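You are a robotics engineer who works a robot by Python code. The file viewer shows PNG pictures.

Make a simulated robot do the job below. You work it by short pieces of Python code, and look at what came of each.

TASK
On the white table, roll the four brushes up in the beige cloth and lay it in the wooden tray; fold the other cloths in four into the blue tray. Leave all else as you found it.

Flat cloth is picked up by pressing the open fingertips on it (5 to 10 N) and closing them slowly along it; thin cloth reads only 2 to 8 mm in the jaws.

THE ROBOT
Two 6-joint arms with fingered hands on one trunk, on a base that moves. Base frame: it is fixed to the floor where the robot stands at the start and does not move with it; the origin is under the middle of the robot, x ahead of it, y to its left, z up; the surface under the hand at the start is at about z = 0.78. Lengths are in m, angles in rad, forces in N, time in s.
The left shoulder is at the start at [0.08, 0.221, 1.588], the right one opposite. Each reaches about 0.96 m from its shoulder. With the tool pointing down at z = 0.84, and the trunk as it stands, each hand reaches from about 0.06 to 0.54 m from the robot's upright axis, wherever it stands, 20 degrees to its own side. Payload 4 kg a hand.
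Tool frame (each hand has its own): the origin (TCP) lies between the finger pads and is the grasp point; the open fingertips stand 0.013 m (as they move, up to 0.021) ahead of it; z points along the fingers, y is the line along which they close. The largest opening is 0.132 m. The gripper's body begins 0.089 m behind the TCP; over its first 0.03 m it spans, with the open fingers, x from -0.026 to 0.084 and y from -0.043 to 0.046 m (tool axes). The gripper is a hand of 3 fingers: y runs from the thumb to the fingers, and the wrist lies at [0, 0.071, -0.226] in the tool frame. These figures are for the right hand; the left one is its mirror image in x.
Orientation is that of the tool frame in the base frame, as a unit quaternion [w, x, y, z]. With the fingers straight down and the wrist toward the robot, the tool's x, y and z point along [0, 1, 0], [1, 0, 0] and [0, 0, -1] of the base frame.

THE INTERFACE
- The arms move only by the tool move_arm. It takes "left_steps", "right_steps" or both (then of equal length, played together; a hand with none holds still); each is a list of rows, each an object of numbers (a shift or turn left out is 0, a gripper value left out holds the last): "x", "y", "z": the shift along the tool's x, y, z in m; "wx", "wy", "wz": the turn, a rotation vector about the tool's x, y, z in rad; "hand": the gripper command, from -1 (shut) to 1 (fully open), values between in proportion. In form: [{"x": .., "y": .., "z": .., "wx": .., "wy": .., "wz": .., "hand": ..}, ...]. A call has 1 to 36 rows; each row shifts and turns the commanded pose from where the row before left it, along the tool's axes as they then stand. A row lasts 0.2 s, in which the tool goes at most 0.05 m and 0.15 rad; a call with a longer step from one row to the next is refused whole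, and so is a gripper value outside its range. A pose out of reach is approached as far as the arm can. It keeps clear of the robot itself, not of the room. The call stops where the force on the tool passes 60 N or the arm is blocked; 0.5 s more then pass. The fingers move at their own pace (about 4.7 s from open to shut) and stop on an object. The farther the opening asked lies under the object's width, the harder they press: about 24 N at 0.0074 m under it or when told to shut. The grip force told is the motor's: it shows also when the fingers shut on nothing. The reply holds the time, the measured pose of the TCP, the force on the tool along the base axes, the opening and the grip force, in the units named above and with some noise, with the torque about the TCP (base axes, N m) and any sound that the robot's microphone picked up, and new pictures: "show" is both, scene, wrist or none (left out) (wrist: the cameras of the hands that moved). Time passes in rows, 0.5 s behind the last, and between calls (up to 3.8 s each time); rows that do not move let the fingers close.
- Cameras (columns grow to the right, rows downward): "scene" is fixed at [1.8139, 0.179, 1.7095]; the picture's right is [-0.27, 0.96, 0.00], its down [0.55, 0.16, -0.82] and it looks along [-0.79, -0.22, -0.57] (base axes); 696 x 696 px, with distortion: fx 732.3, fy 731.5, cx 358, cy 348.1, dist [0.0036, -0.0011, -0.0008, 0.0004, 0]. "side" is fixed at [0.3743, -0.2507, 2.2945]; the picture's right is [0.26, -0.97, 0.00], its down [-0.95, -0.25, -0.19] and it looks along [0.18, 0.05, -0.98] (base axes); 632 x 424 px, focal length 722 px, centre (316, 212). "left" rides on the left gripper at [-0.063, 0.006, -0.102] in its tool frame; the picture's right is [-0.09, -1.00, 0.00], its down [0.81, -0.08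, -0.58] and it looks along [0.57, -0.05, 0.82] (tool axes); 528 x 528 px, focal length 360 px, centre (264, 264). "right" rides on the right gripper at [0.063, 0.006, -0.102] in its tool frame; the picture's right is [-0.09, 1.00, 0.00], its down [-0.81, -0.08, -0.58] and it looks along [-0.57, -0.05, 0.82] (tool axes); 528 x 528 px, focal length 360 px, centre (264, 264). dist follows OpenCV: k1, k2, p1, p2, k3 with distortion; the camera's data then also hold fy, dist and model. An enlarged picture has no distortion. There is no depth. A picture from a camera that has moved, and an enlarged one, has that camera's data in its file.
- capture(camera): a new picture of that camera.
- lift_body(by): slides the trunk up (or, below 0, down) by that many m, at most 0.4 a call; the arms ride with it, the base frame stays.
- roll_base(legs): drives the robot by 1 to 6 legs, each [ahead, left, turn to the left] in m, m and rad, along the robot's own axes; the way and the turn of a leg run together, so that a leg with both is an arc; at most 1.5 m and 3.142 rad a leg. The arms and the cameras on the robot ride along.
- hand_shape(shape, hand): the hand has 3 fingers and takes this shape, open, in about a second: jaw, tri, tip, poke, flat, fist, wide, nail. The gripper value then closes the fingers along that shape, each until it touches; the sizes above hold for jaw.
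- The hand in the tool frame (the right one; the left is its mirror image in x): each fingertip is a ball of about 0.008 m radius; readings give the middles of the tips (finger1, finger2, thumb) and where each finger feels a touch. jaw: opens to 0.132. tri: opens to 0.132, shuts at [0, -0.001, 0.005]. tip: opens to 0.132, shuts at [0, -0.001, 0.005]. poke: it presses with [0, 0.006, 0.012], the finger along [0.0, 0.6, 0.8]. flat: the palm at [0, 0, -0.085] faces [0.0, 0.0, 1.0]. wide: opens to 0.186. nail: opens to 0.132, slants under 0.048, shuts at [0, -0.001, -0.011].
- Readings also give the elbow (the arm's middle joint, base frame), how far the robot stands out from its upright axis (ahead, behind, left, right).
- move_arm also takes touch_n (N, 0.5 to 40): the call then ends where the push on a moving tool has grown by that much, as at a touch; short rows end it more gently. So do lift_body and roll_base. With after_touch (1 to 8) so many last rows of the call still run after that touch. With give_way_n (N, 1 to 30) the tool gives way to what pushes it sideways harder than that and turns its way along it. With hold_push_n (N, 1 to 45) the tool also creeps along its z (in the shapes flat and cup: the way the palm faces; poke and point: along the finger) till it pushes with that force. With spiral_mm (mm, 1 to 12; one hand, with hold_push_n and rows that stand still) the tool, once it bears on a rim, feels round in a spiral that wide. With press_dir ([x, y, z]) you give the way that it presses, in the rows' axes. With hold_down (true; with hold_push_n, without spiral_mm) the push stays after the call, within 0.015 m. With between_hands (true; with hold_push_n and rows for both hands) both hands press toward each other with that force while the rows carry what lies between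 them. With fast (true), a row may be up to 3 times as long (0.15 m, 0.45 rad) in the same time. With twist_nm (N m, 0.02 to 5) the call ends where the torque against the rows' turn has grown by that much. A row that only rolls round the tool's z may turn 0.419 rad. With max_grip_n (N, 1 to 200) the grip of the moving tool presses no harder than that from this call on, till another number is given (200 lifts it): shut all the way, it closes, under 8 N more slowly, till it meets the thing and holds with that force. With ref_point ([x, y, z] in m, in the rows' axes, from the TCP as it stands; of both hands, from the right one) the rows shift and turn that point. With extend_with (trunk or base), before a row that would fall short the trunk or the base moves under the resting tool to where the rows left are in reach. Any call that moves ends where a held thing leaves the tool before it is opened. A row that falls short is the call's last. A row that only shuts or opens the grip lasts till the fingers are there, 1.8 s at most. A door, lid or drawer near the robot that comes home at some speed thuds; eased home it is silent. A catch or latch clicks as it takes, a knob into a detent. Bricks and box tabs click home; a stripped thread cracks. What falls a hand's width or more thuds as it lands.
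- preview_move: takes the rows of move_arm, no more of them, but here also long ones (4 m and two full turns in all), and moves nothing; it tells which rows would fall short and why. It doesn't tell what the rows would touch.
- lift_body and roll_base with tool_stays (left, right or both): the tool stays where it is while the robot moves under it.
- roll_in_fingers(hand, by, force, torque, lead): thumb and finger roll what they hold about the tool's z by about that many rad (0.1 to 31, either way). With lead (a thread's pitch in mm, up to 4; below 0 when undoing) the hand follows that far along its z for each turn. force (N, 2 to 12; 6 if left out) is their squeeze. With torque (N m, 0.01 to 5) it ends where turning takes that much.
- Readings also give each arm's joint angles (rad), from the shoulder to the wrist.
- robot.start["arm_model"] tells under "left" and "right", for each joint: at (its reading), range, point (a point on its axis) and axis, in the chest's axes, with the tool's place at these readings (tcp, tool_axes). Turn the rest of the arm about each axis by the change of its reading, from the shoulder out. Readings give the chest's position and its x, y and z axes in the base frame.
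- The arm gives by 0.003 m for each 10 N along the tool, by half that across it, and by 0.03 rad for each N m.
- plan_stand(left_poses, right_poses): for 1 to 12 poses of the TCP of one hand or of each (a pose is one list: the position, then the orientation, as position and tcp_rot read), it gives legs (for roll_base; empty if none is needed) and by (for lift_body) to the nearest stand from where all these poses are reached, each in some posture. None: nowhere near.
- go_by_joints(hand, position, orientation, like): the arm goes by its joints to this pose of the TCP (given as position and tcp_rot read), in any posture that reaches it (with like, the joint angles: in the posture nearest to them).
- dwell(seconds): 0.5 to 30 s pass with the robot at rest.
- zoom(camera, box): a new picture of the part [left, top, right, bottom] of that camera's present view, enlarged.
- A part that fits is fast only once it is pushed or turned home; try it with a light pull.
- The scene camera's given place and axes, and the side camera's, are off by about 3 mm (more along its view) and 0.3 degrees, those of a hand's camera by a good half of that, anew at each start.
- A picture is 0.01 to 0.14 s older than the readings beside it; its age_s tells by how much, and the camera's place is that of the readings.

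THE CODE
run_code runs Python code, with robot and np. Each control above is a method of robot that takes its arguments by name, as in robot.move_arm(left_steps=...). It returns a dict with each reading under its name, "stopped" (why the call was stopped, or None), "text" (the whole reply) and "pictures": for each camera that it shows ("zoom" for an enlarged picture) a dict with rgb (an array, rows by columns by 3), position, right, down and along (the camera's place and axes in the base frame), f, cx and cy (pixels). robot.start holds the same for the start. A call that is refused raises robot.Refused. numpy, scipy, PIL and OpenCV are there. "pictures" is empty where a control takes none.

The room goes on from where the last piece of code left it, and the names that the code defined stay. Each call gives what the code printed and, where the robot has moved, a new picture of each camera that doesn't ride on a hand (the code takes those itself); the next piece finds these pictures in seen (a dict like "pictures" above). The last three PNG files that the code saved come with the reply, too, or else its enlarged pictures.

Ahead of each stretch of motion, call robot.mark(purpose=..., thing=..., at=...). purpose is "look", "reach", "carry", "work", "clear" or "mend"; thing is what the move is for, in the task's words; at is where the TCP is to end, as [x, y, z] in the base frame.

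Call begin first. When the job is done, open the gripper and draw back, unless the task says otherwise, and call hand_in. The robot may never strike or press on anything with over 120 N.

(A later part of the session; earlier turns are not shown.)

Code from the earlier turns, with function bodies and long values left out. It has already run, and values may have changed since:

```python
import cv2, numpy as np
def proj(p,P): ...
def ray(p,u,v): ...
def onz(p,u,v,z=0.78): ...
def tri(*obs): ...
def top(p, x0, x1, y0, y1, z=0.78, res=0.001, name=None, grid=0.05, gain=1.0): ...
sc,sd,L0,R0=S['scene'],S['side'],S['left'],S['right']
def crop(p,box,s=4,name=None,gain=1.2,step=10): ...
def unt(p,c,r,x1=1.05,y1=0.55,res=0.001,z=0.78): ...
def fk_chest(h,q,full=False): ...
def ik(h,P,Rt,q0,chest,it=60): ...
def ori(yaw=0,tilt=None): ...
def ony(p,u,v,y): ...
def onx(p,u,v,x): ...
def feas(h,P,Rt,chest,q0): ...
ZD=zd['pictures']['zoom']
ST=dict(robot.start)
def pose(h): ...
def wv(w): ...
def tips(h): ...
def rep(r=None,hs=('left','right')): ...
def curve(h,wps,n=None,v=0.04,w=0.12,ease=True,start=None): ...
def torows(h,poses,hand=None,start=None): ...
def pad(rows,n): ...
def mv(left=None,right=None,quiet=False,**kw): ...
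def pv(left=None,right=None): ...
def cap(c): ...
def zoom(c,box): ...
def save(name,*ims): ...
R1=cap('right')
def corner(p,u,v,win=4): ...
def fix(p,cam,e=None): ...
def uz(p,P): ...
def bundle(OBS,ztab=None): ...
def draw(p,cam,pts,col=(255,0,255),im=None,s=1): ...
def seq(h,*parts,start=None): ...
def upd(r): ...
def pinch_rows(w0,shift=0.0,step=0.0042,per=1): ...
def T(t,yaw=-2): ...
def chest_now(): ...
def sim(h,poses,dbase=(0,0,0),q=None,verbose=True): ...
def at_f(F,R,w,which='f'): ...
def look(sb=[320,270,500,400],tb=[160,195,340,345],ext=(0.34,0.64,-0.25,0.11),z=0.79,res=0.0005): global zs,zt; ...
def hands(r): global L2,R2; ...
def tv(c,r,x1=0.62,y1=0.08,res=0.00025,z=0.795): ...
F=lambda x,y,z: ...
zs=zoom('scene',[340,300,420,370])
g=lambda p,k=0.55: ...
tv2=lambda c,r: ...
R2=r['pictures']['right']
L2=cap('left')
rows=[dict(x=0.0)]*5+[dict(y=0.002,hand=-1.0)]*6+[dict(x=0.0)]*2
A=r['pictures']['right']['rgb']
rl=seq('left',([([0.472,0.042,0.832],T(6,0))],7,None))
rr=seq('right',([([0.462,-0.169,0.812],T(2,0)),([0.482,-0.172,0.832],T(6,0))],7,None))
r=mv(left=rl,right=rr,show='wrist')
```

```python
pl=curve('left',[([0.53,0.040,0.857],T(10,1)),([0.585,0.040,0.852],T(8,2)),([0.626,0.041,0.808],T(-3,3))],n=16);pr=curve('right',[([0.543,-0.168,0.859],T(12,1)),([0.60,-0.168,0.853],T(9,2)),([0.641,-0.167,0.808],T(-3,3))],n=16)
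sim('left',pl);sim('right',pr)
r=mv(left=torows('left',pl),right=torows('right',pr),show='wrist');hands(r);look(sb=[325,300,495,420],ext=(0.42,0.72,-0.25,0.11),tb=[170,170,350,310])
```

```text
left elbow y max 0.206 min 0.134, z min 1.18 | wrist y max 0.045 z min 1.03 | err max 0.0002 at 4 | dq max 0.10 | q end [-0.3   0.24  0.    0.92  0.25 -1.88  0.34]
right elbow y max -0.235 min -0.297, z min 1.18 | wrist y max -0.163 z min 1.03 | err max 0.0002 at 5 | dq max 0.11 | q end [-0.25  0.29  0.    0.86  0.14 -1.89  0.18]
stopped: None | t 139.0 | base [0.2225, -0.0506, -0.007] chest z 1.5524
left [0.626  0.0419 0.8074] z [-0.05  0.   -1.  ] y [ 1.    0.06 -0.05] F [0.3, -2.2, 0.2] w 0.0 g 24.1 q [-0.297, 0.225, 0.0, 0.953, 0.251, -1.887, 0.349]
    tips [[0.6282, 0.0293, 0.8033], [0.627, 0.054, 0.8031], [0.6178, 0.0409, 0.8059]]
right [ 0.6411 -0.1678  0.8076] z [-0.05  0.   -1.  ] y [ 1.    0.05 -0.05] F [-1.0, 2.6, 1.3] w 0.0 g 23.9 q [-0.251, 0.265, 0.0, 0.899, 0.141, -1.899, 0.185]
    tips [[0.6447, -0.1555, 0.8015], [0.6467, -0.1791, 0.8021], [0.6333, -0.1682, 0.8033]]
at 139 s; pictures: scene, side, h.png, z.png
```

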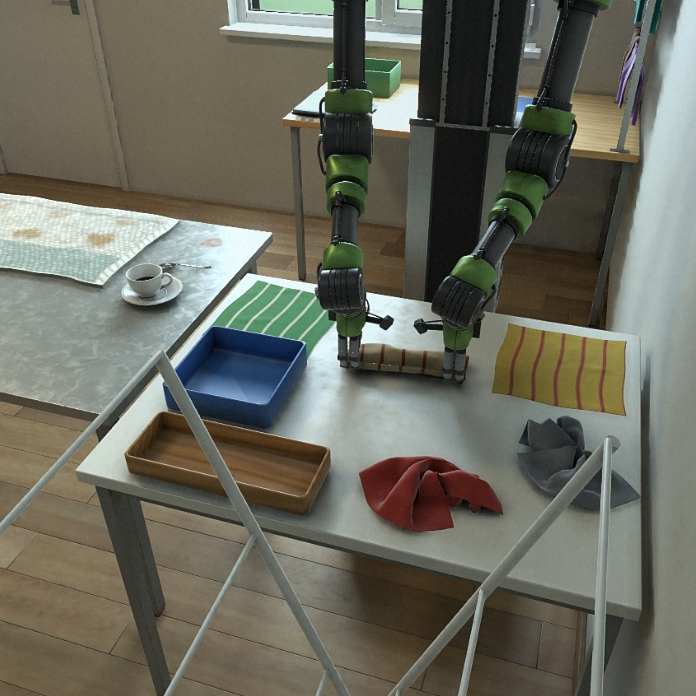

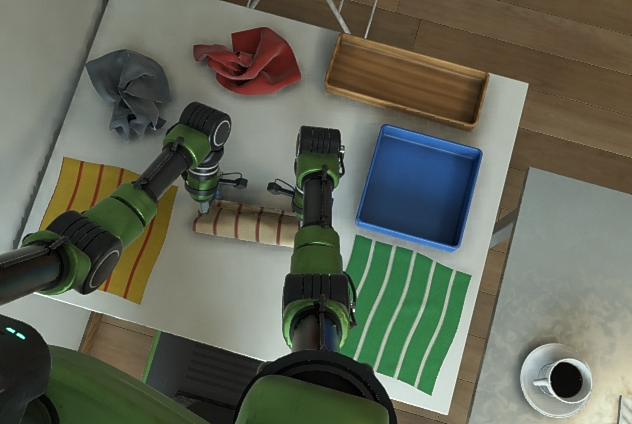

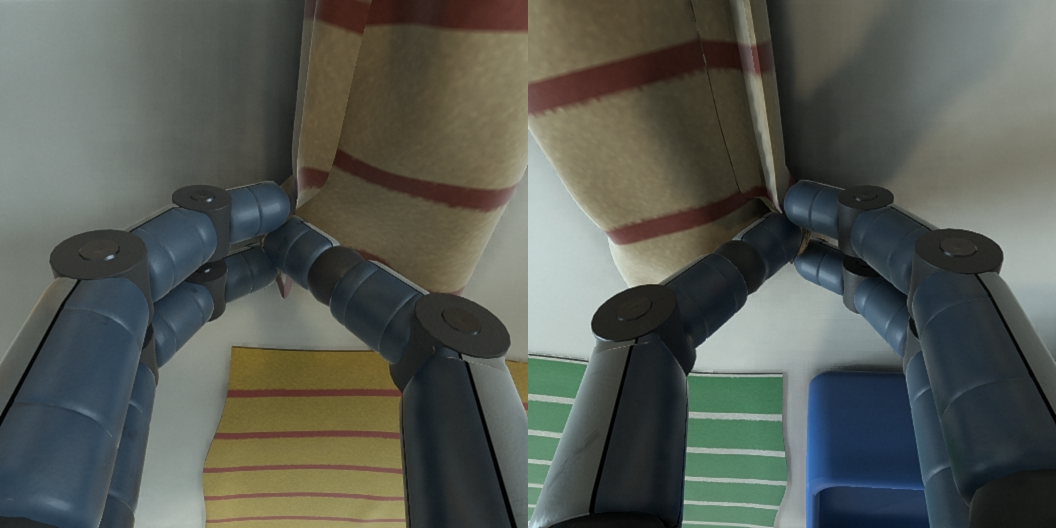

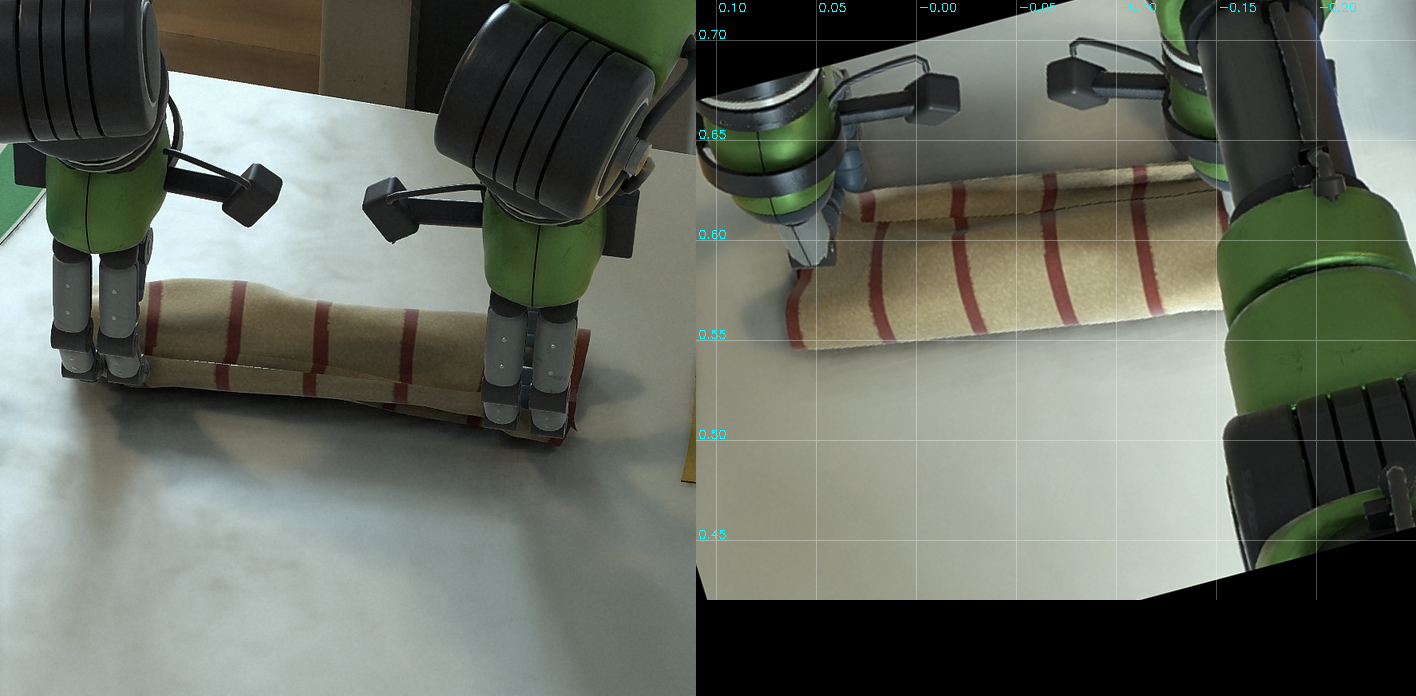

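```python
robot.mark(purpose='clear',thing='beige cloth',at=[0.635,0.042,0.803])
rl=seq('left',([([0.631,0.041,0.802],T(-3,3))],2,None),([([0.632,0.042,0.802],T(-3,3))],5,wv(0.026)),(None,2,None));rr=seq('right',([([0.646,-0.166,0.802],T(-3,3))],2,None),([([0.647,-0.167,0.802],T(-3,3))],5,wv(0.026)),(None,2,None))
r=mv(left=rl,right=rr,show='wrist');hands(r);look(sb=[325,300,495,420],ext=(0.42,0.72,-0.25,0.11),tb=[170,170,350,310])
```

```text
stopped: None | t 142.0 | base [0.2225, -0.0506, -0.007] chest z 1.5524
left [0.6318 0.0424 0.8018] z [-0.05  0.   -1.  ] y [ 1.    0.05 -0.05] F [-0.4, 0.6, 0.2] w 0.027 g 0.1 q [-0.293, 0.255, 0.0, 0.895, 0.246, -1.859, 0.337]
    tips [[0.6528, 0.0309, 0.7962], [0.6519, 0.0551, 0.7959], [0.6097, 0.0409, 0.7989]]
right [ 0.6469 -0.1672  0.8015] z [-0.05  0.   -1.  ] y [ 1.    0.05 -0.05] F [-0.7, -0.2, 0.6] w 0.0274 g 0.1 q [-0.251, 0.3, 0.0, 0.827, 0.136, -1.862, 0.18]
    tips [[0.6673, -0.1549, 0.7953], [0.6679, -0.1783, 0.7962], [0.6251, -0.1686, 0.7991]]
at 142 s; pictures: scene, side, h.png, z.png
```

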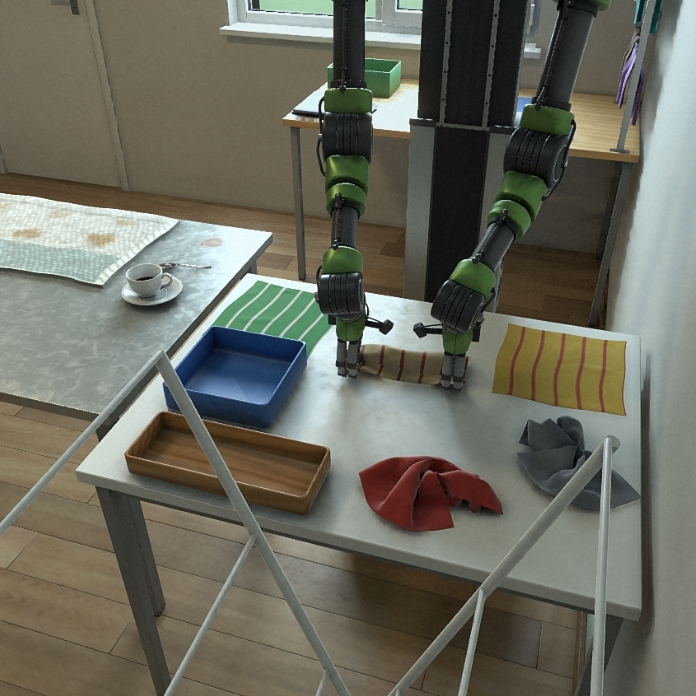

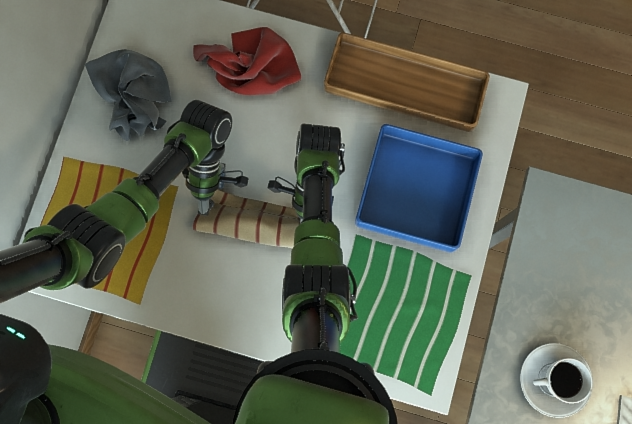

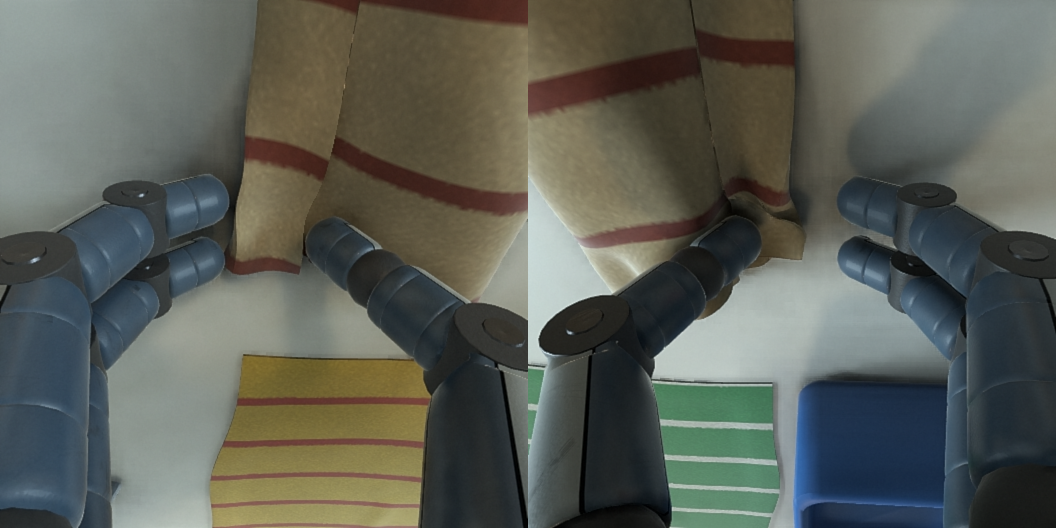

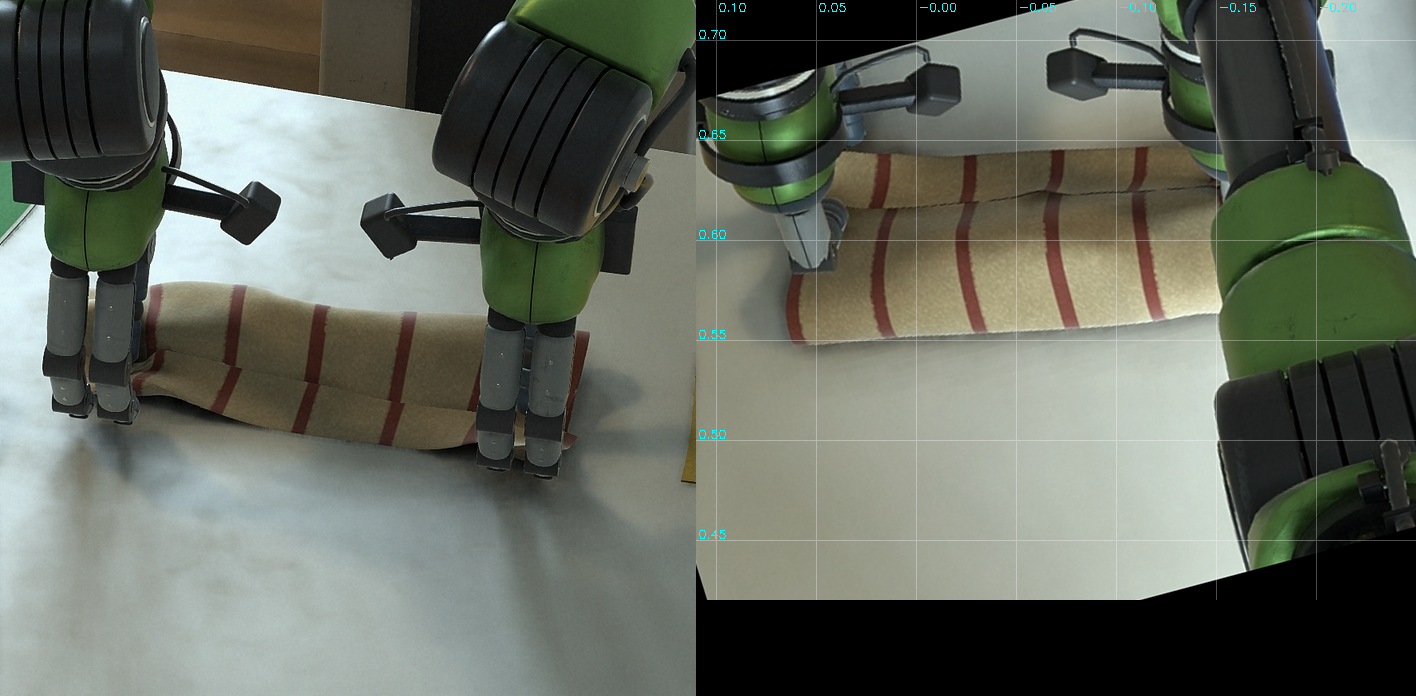

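```python
robot.mark(purpose='work',thing='beige cloth',at=[0.69,0.042,0.805])
rl=seq('left',([([0.645,0.041,0.7995],T(-2,3)),([0.695,0.041,0.7995],T(0,3))],9,None));rr=seq('right',([([0.660,-0.166,0.7995],T(-2,3)),([0.702,-0.166,0.7995],T(0,3))],9,None))
pv(left=rl,right=rr)
r=mv(left=rl,right=rr,show='wrist');hands(r);look(sb=[325,300,495,420],ext=(0.42,0.72,-0.25,0.11),tb=[170,170,350,310])
```

```text
every row is in reach
left fingertips at the last pose, as now bent (base frame): [[0.716, 0.03, 0.794], [0.715, 0.054, 0.794], [0.673, 0.04, 0.795]]
right fingertips at the last pose, as now bent (base frame): [[0.722, -0.153, 0.795], [0.724, -0.177, 0.795], [0.68, -0.167, 0.796]]
stopped: None | t 144.7 | base [0.2225, -0.0506, -0.007] chest z 1.5524
left [0.6954 0.0411 0.7989] z [-0.  0. -1.] y [1.   0.05 0.  ] F [-0.4, 0.5, -0.5] w 0.027 g 0.0 q [-0.264, 0.473, 0.0, 0.553, 0.206, -1.693, 0.279]
    tips [[0.7166, 0.0296, 0.7944], [0.7157, 0.0538, 0.7941], [0.6734, 0.0396, 0.7948]]
right [ 0.7027 -0.1662  0.7995] z [ 0. -0. -1.] y [ 1.    0.05 -0.  ] F [-0.7, -0.1, 0.2] w 0.0274 g 0.0 q [-0.232, 0.504, 0.0, 0.499, 0.108, -1.691, 0.148]
    tips [[0.7234, -0.1539, 0.7944], [0.7239, -0.1773, 0.7953], [0.681, -0.1676, 0.796]]
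at 145 s; pictures: scene, side, h.png, z.png
```

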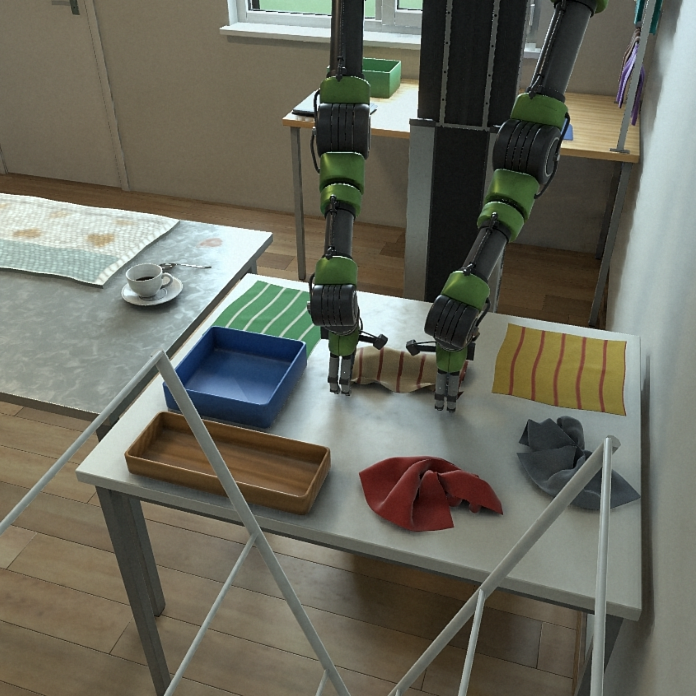

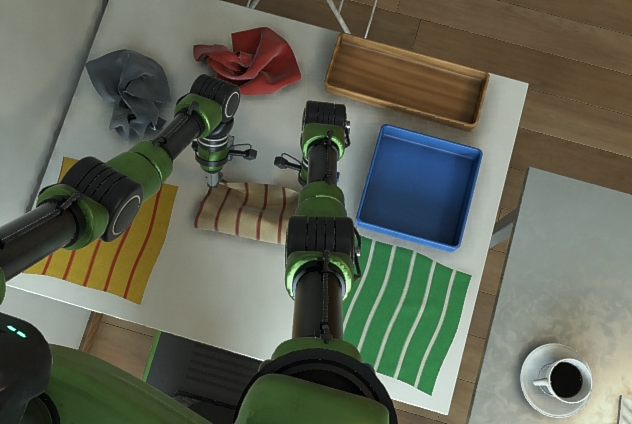

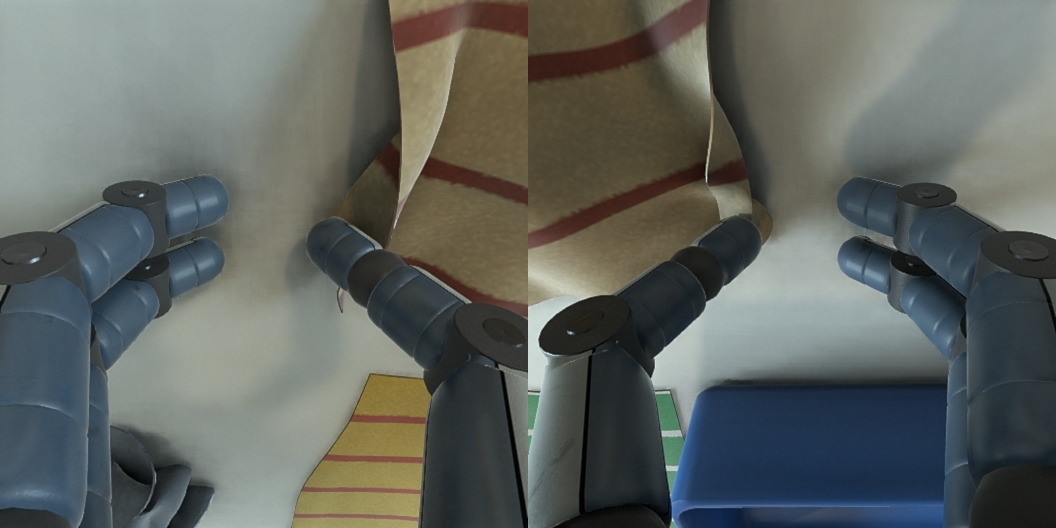

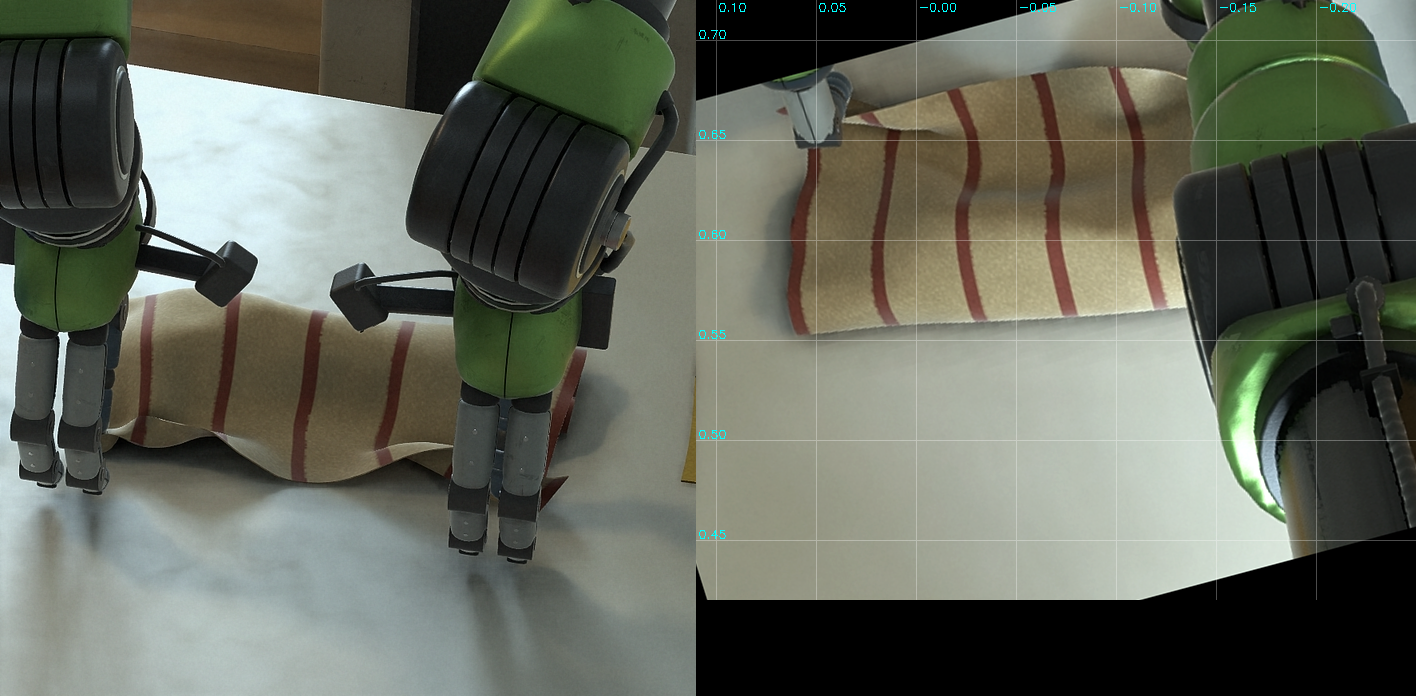

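```python
P,R=pose('right');fR=fix(R2,'right')
def in_tool(p,u,v,xt):
    o,d=ray(p,u,v);o=R.T@(o-P);d=R.T@d;return o+d*(xt-o[0])/d[0]
print('w',ST['right_grip_width'])
print('finger DIP',in_tool(fR,925-528,194,0.0215),'PIP',in_tool(fR,1023-528,246,0.0225),'thumb joint',in_tool(fR,582-528,320,0.012))
fR1=fix(R1,'right');P,R=np.array([0.8136,-0.1806,0.8834]),ori(-0.5)
print('open: DIP',in_tool(fR1,520,192,0.0215),'thumb joint',in_tool(fR1,22,335,0.012))
zw=zoom('side',[315,20,505,145]);zx=zoom('scene',[115,385,345,535]);fw=fix(zw,'side');fx=fix(zx,'scene')
print('wood rim',[tri((fix(sd,'side'),*a),(fix(sc,'scene'),*b))[0] for a,b in [((340,33),(308,499)),((490,73),(124,455)),((477,126),(159,411)),((326,86),(331,448))]])
print('blue rim',[tri((fix(sd,'side'),*a),(fix(sc,'scene'),*b))[0] for a,b in [((381,124),(270,403)),((483,150),(162,383)),((459,250),(211,325)),((355,223),(308,341))]])
top(fix(ZD,'side'),0.88,1.08,-0.5,-0.08,z=0.823,res=0.0004,grid=0.02,gain=1.3,name='t.png');save('z.png',zx['rgb'])
```

```text
w 0.0274
finger DIP [ 0.0215  0.0341 -0.0197] PIP [ 0.0225  0.0438 -0.0473] thumb joint [ 0.012  -0.0462 -0.0474]
open: DIP [ 0.0215  0.062  -0.0235] thumb joint [ 0.012  -0.0511 -0.0512]
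wood rim [array([ 1.0436, -0.1276,  0.8221]), array([ 1.0373, -0.4651,  0.8242]), array([ 0.9141, -0.4643,  0.8237]), array([ 0.9181, -0.1289,  0.8214])]
blue rim [array([ 0.8582, -0.2647,  0.845 ]), array([ 0.8589, -0.4846,  0.8441]), array([ 0.6423, -0.4845,  0.8393]), array([ 0.6414, -0.2653,  0.8397])]
at 145 s; pictures: t.png, z.png
```

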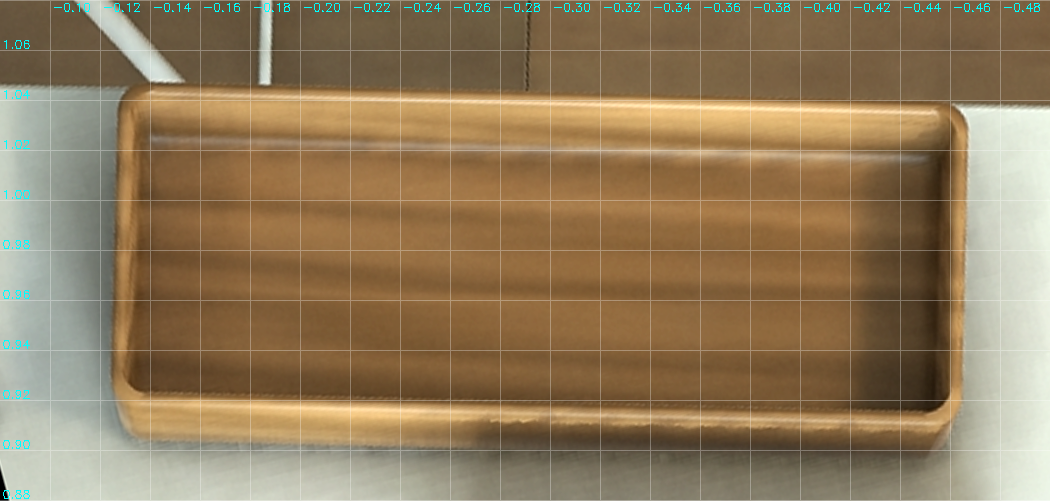

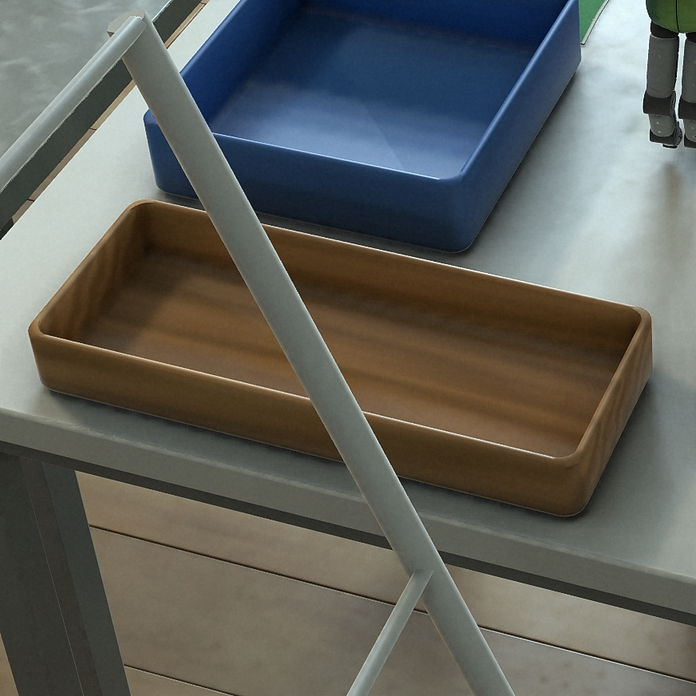

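```python
robot.mark(purpose='reach',thing='the rolled beige cloth',at=[0.586,-0.069,0.799])
pl=curve('left',[([0.695,0.05,0.835],T(5,3)),([0.64,0.13,0.90],T(22,0)),([0.58,0.17,0.93],T(30,0))],n=14)
pr=curve('right',[([0.70,-0.163,0.828],T(2,3)),([0.63,-0.10,0.85],T(6,3.7)),([0.586,-0.069,0.838],T(2,3.7))],n=14)
sim('left',pl);sim('right',pr)
r=mv(left=torows('left',pl),right=torows('right',pr,[None]*3+[wv(0.06)]*11),show='wrist');R2=r['pictures']['right'];look(sb=[325,300,495,420],ext=(0.42,0.72,-0.25,0.11),tb=[170,170,350,310])
save('h.png',R2['rgb'],top(fix(R2,'right'),0.52,0.70,-0.2,0.02,z=0.795,res=0.0003,grid=0.02,gain=1.2))
```

```text
left elbow y max 0.177 min 0.122, z min 1.18 | wrist y max 0.170 z min 1.04 | err max 0.0001 at 1 | dq max 0.16 | q end [-0.   -0.42  0.    2.    0.   -1.76  0.01]
right elbow y max -0.224 min -0.233, z min 1.18 | wrist y max -0.064 z min 1.03 | err max 0.0002 at 12 | dq max 0.14 | q end [-0.54  0.12  0.    1.21  0.3  -1.92  0.49]
stopped: None | t 149.0 | base [0.2225, -0.0506, -0.007] chest z 1.5524
left [0.5791 0.171  0.9301] z [ 0.5  -0.01 -0.87] y [ 0.87 -0.    0.5 ] F [0.0, 0.7, 0.4] w 0.027 g 0.1 q [0.003, -0.422, 0.0, 2.005, 0.002, -1.759, 0.0]
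    tips [[0.5991, 0.1583, 0.9365], [0.5998, 0.1825, 0.9364], [0.5621, 0.1707, 0.9156]]
right [ 0.5854 -0.0686  0.8384] z [ 0.04  0.   -1.  ] y [1.   0.07 0.04] F [-0.7, 0.4, 0.5] w 0.0596 g 0.0 q [-0.541, 0.108, 0.0, 1.227, 0.298, -1.925, 0.485]
    tips [[0.6222, -0.0541, 0.8345], [0.6247, -0.0785, 0.8344], [0.5469, -0.0718, 0.8335]]
at 149 s; pictures: scene, side, z.png, h.png
```

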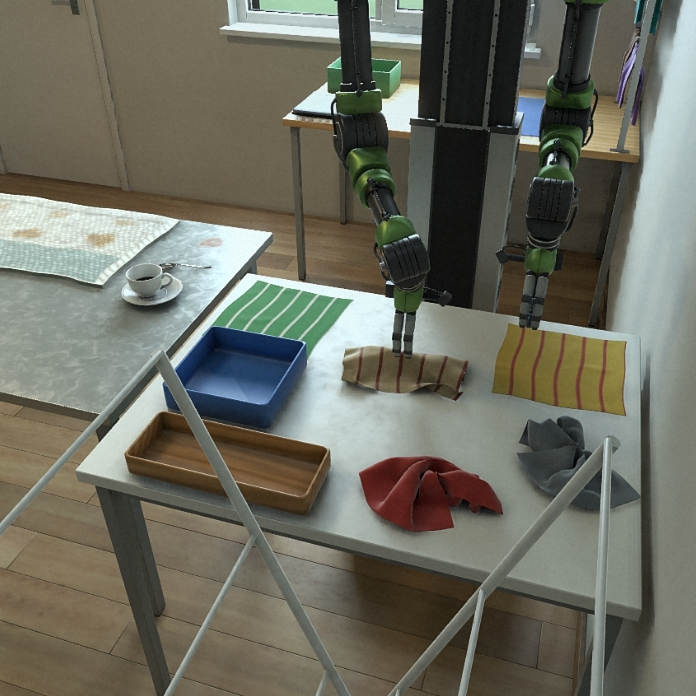

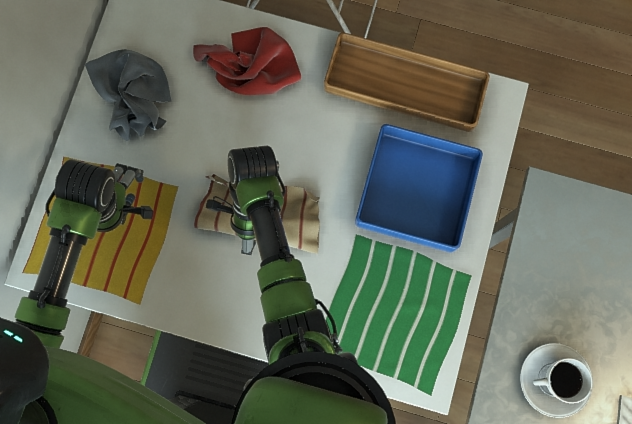

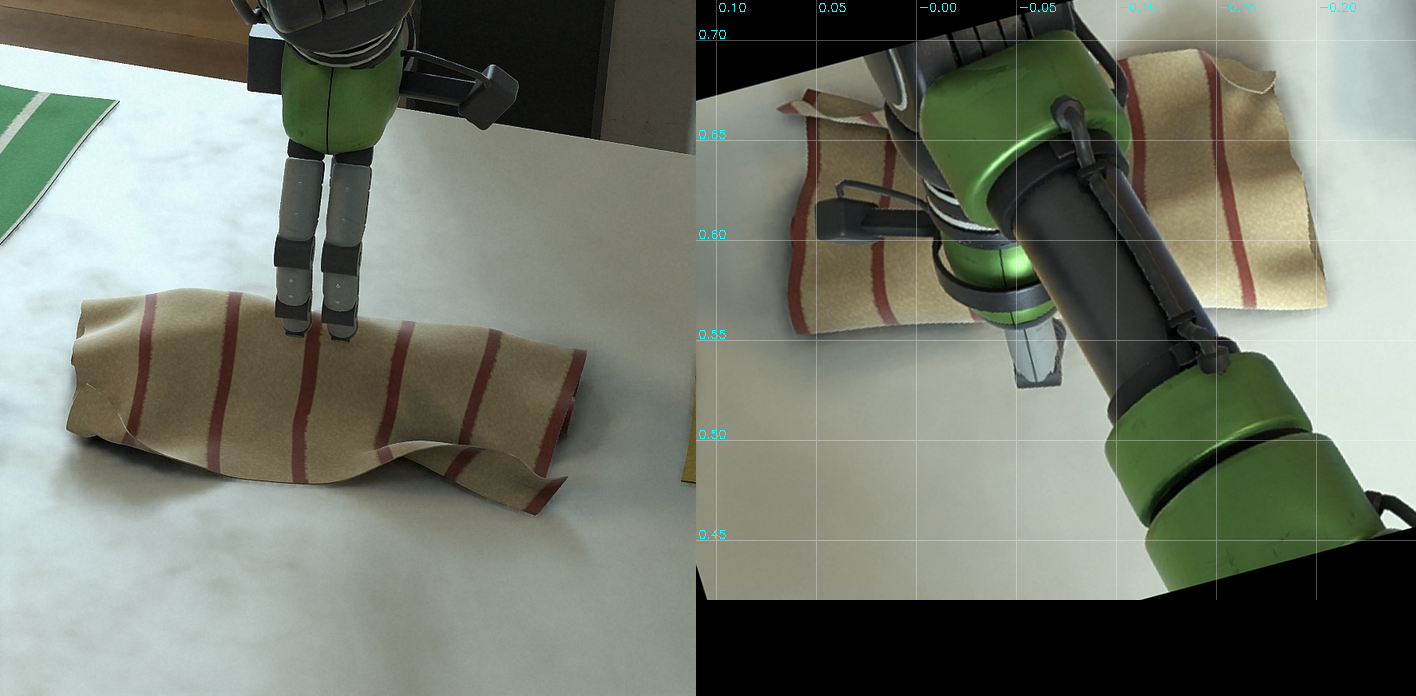

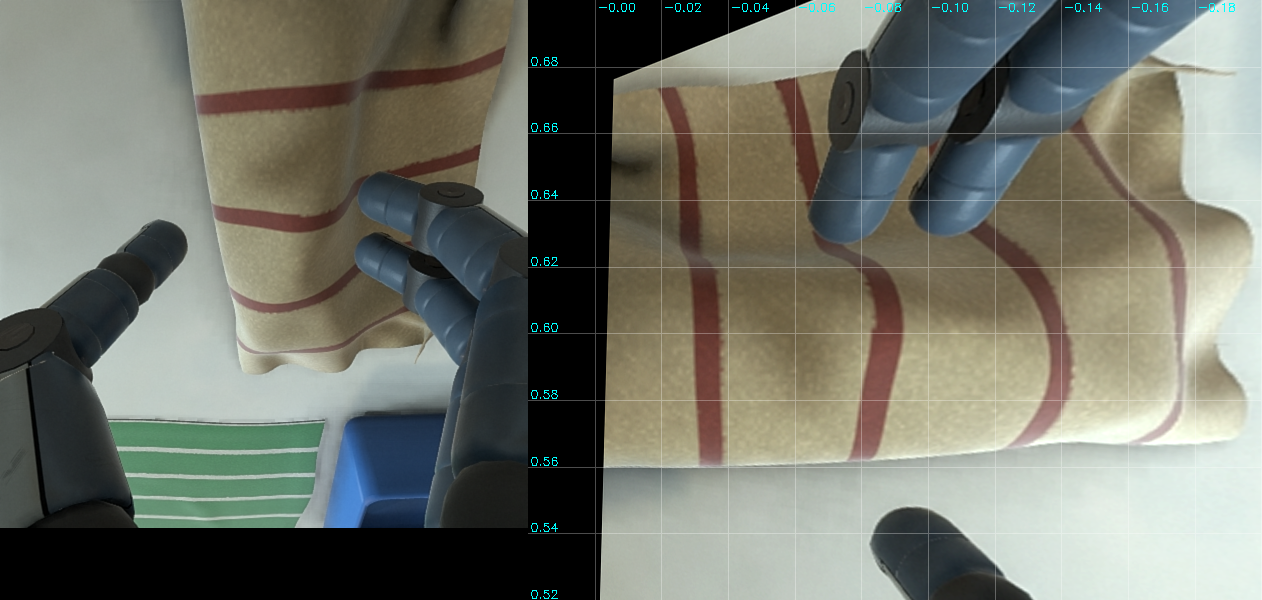

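```python
rr=seq('right',([([0.589,-0.069,0.7975],T(1,3.7))],6,wv(0.066)),(None,1,None))+[dict(hand=-1.0),dict(x=0.0),dict(x=0.0)]
r=mv(right=rr,max_grip_n=15,show='wrist');A=r['pictures']['right']['rgb'];print(ST.get('right_touch'))
save('h.png',A);look(sb=[325,300,495,420],ext=(0.42,0.72,-0.25,0.11),tb=[170,170,350,310])
```

```text
stopped: None | t 154.8 | base [0.2225, -0.0506, -0.007] chest z 1.5524
right [ 0.5888 -0.0694  0.7983] z [ 0.02 -0.   -1.  ] y [1.   0.07 0.02] F [-0.9, -0.2, 2.8] w 0.0215 g 14.6 q [-0.532, 0.188, 0.0, 0.99, 0.286, -1.798, 0.435]
    tips [[0.5917, -0.0569, 0.7941], [0.5925, -0.0804, 0.7957], [0.5601, -0.0714, 0.7957]]
[None, None, [-0.0003, -0.0249, -0.0055]]
at 156 s; pictures: scene, side, h.png, z.png
```

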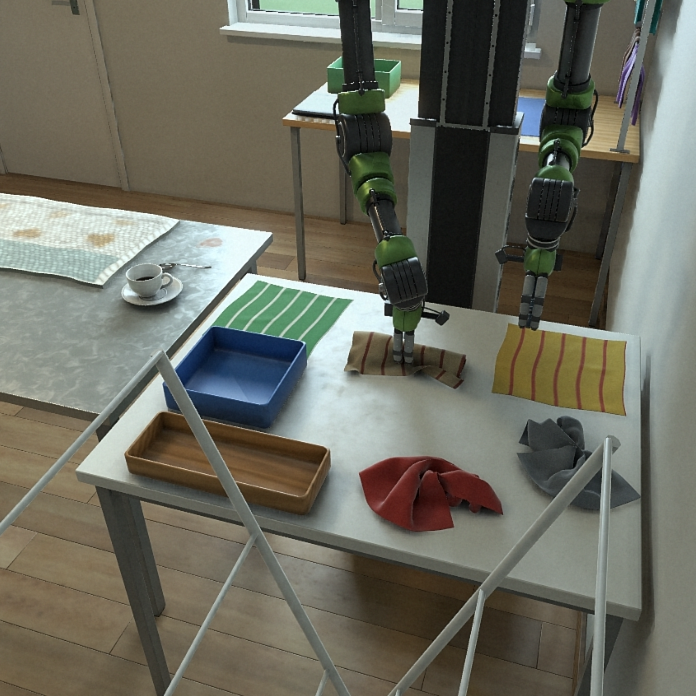

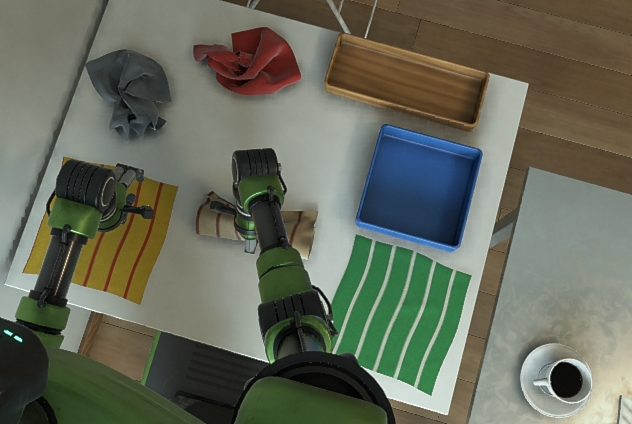

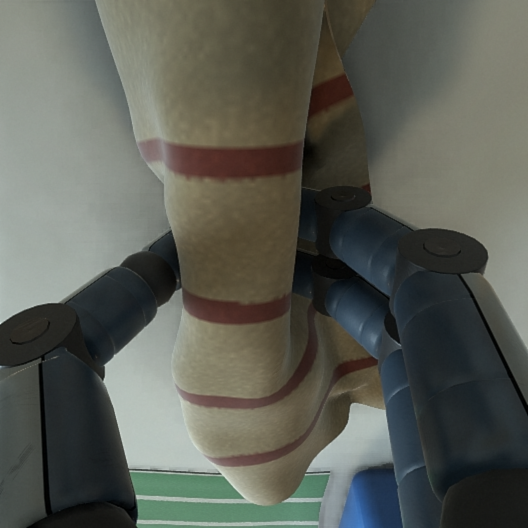

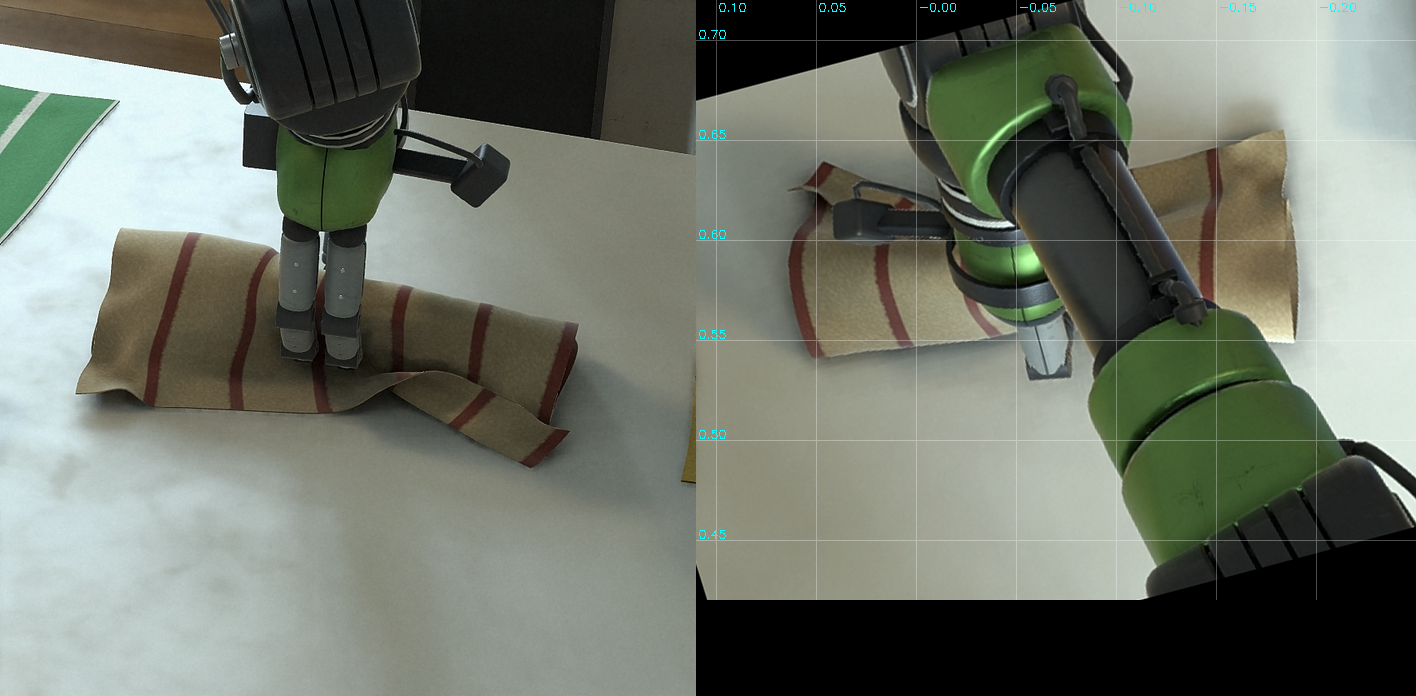

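```python
robot.mark(purpose='carry',thing='the rolled beige cloth',at=[0.98,-0.295,0.805])
rr=seq('right',([([0.593,-0.07,0.825],T(5,3)),([0.615,-0.085,0.875],T(16,1))],8,None))
r=mv(right=rr,show='wrist');hands(r);print(ST.get('right_touch'));look(sb=[315,285,495,415],ext=(0.45,0.75,-0.27,0.09),tb=[175,160,355,300],z=0.87)
```

```text
stopped: None | t 158.2 | base [0.2225, -0.0506, -0.007] chest z 1.5524
right [ 0.6147 -0.0853  0.8748] z [ 0.27 -0.   -0.96] y [0.96 0.02 0.27] F [-0.8, 0.7, -1.3] w 0.0144 g 15.3 q [-0.531, -0.014, 0.0, 1.504, 0.204, -1.862, 0.531]
    tips [[0.6182, -0.0733, 0.8699], [0.6179, -0.0975, 0.8703], [0.5873, -0.0865, 0.8637]]
[None, None, [0.0012, -0.0207, 0.0037]]
at 159 s; pictures: scene, side, h.png, z.png
```

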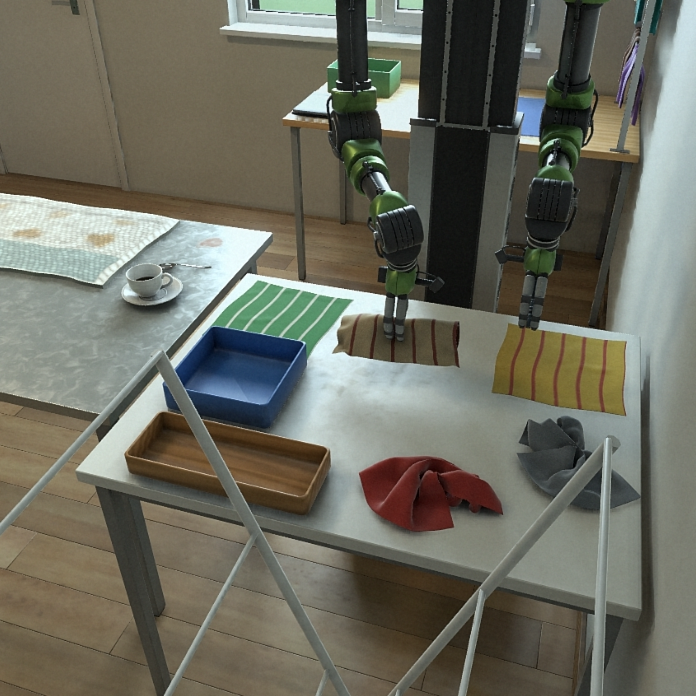

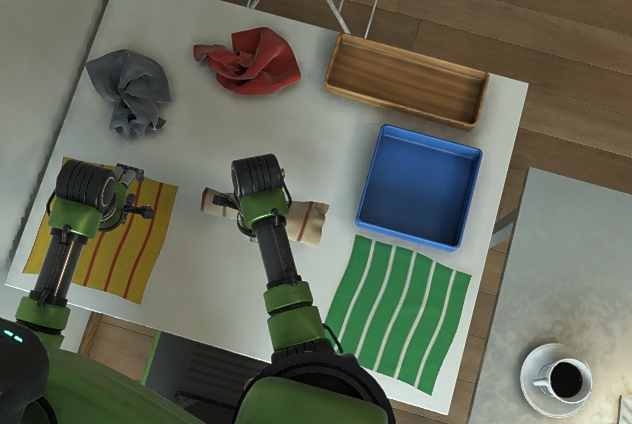

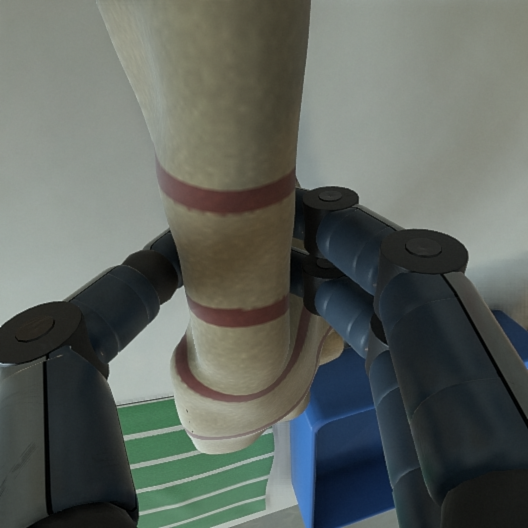

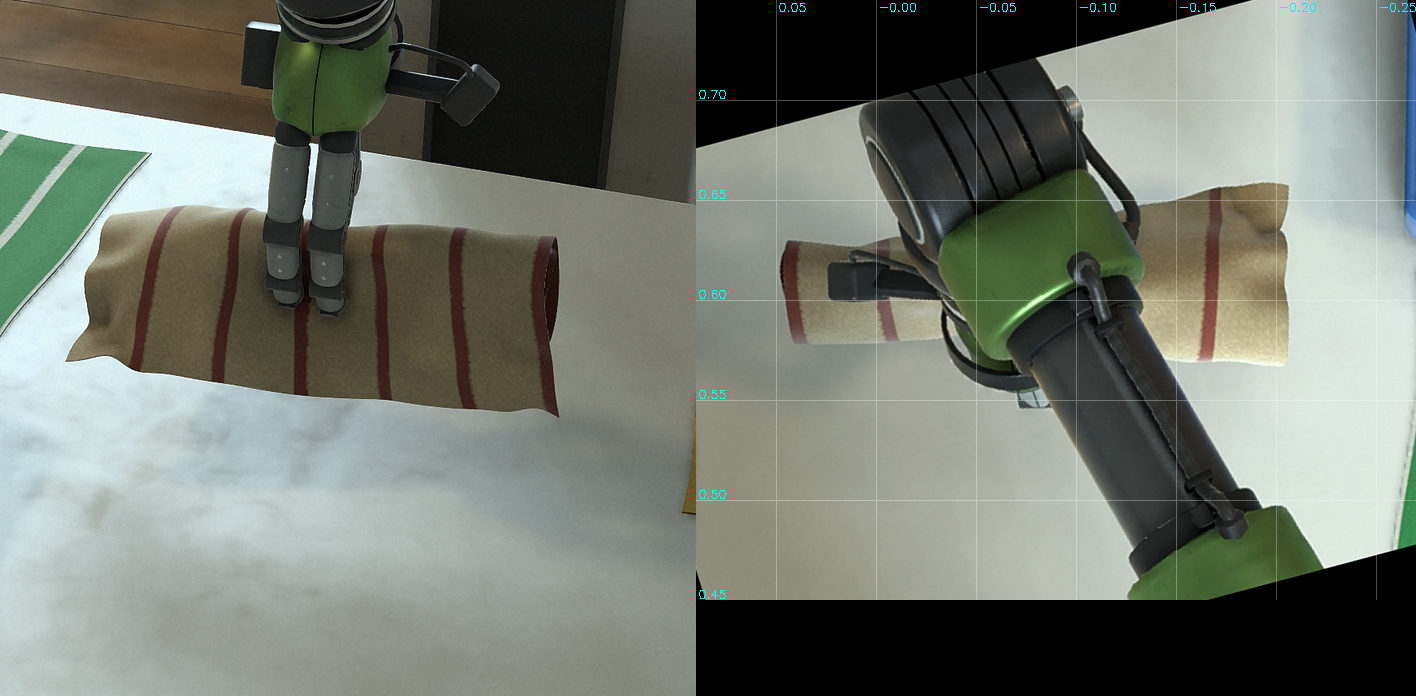

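```python
fz=fix(zs,'scene');print('tail bottom',onx(fz,300,395,0.613),onx(fz,557,415,0.615),'loop bottom',onx(fz,553,340,0.60),'ends',onx(fz,88,280,0.605),onx(fz,556,260,0.6))
pr=curve('right',[([0.665,-0.15,0.925],T(27,0)),([0.765,-0.292,0.925],T(22,-1.3))],n=12)
q,_,_,_=sim('right',pr)
db=(0.16,0,-0.05)
p2=curve('right',[([0.95,-0.292,0.845],T(14,-1.3)),([0.992,-0.292,0.813],T(14,-1.3))],n=10,start=(np.array([0.925,-0.292,0.875]),T(22,-1.3)))
sim('right',p2,db,q=q)
r=mv(right=torows('right',pr));print(ST.get('right_touch'))
r=upd(robot.roll_base(legs=[[0.16,0,0]]));rep(r)
R2=cap('right');save('h.png',R2['rgb']);zs=zoom('scene',[130,340,350,540]);save('z.png',zs['rgb'])
```

```text
tail bottom [ 0.613  -0.0901  0.8009] [0.615  0.0488 0.818 ] loop bottom [0.6    0.0412 0.8545] ends [ 0.605  -0.2118  0.8476] [0.6    0.0386 0.9042]
right elbow y max -0.255 min -0.275, z min 1.18 | wrist y max -0.092 z min 1.12 | err max 0.0000 at 6 | dq max 0.07 | q end [ 0.05  0.18  0.    1.41 -0.   -1.91 -0.04]
right elbow y max -0.275 min -0.280, z min 1.14 | wrist y max -0.294 z min 1.05 | err max 0.0002 at 0 | dq max 0.11 | q end [ 0.04  0.63  0.    0.52 -0.   -1.61 -0.02]
stopped: None | t 161.8 | base [0.2225, -0.0506, -0.007] chest z 1.5524
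right [ 0.7641 -0.293   0.9241] z [ 0.38 -0.   -0.93] y [ 0.93 -0.03  0.38] F [-0.9, 0.9, -1.1] w 0.0144 g 15.0 q [0.049, 0.168, 0.0, 1.431, 0.0, -1.906, -0.03]
    tips [[0.7687, -0.2811, 0.9198], [0.7672, -0.3052, 0.9198], [0.7381, -0.2928, 0.9099]]
[None, None, [0.0008, -0.0211, 0.0042]]
stopped: None | t 164.2 | base [0.3777, -0.049, -0.01] chest z 1.5524
left [0.7358 0.1686 0.9304] z [ 0.5  -0.01 -0.87] y [ 0.87 -0.    0.5 ] F [0.0, 0.9, -0.1] w 0.027 g 0.1 q [0.002, -0.424, 0.0, 2.007, 0.002, -1.759, 0.0]
    tips [[0.7558, 0.1559, 0.9368], [0.7565, 0.1801, 0.9367], [0.7188, 0.1684, 0.9159]]
right [ 0.92   -0.2949  0.9247] z [ 0.38 -0.   -0.92] y [ 0.92 -0.03  0.38] F [-1.1, 0.9, -1.7] w 0.0144 g 15.0 q [0.049, 0.166, 0.0, 1.433, 0.0, -1.906, -0.03]
    tips [[0.9246, -0.283, 0.9204], [0.9231, -0.3072, 0.9204], [0.8941, -0.2946, 0.9104]]
at 164 s; pictures: scene, side, h.png, z.png
```

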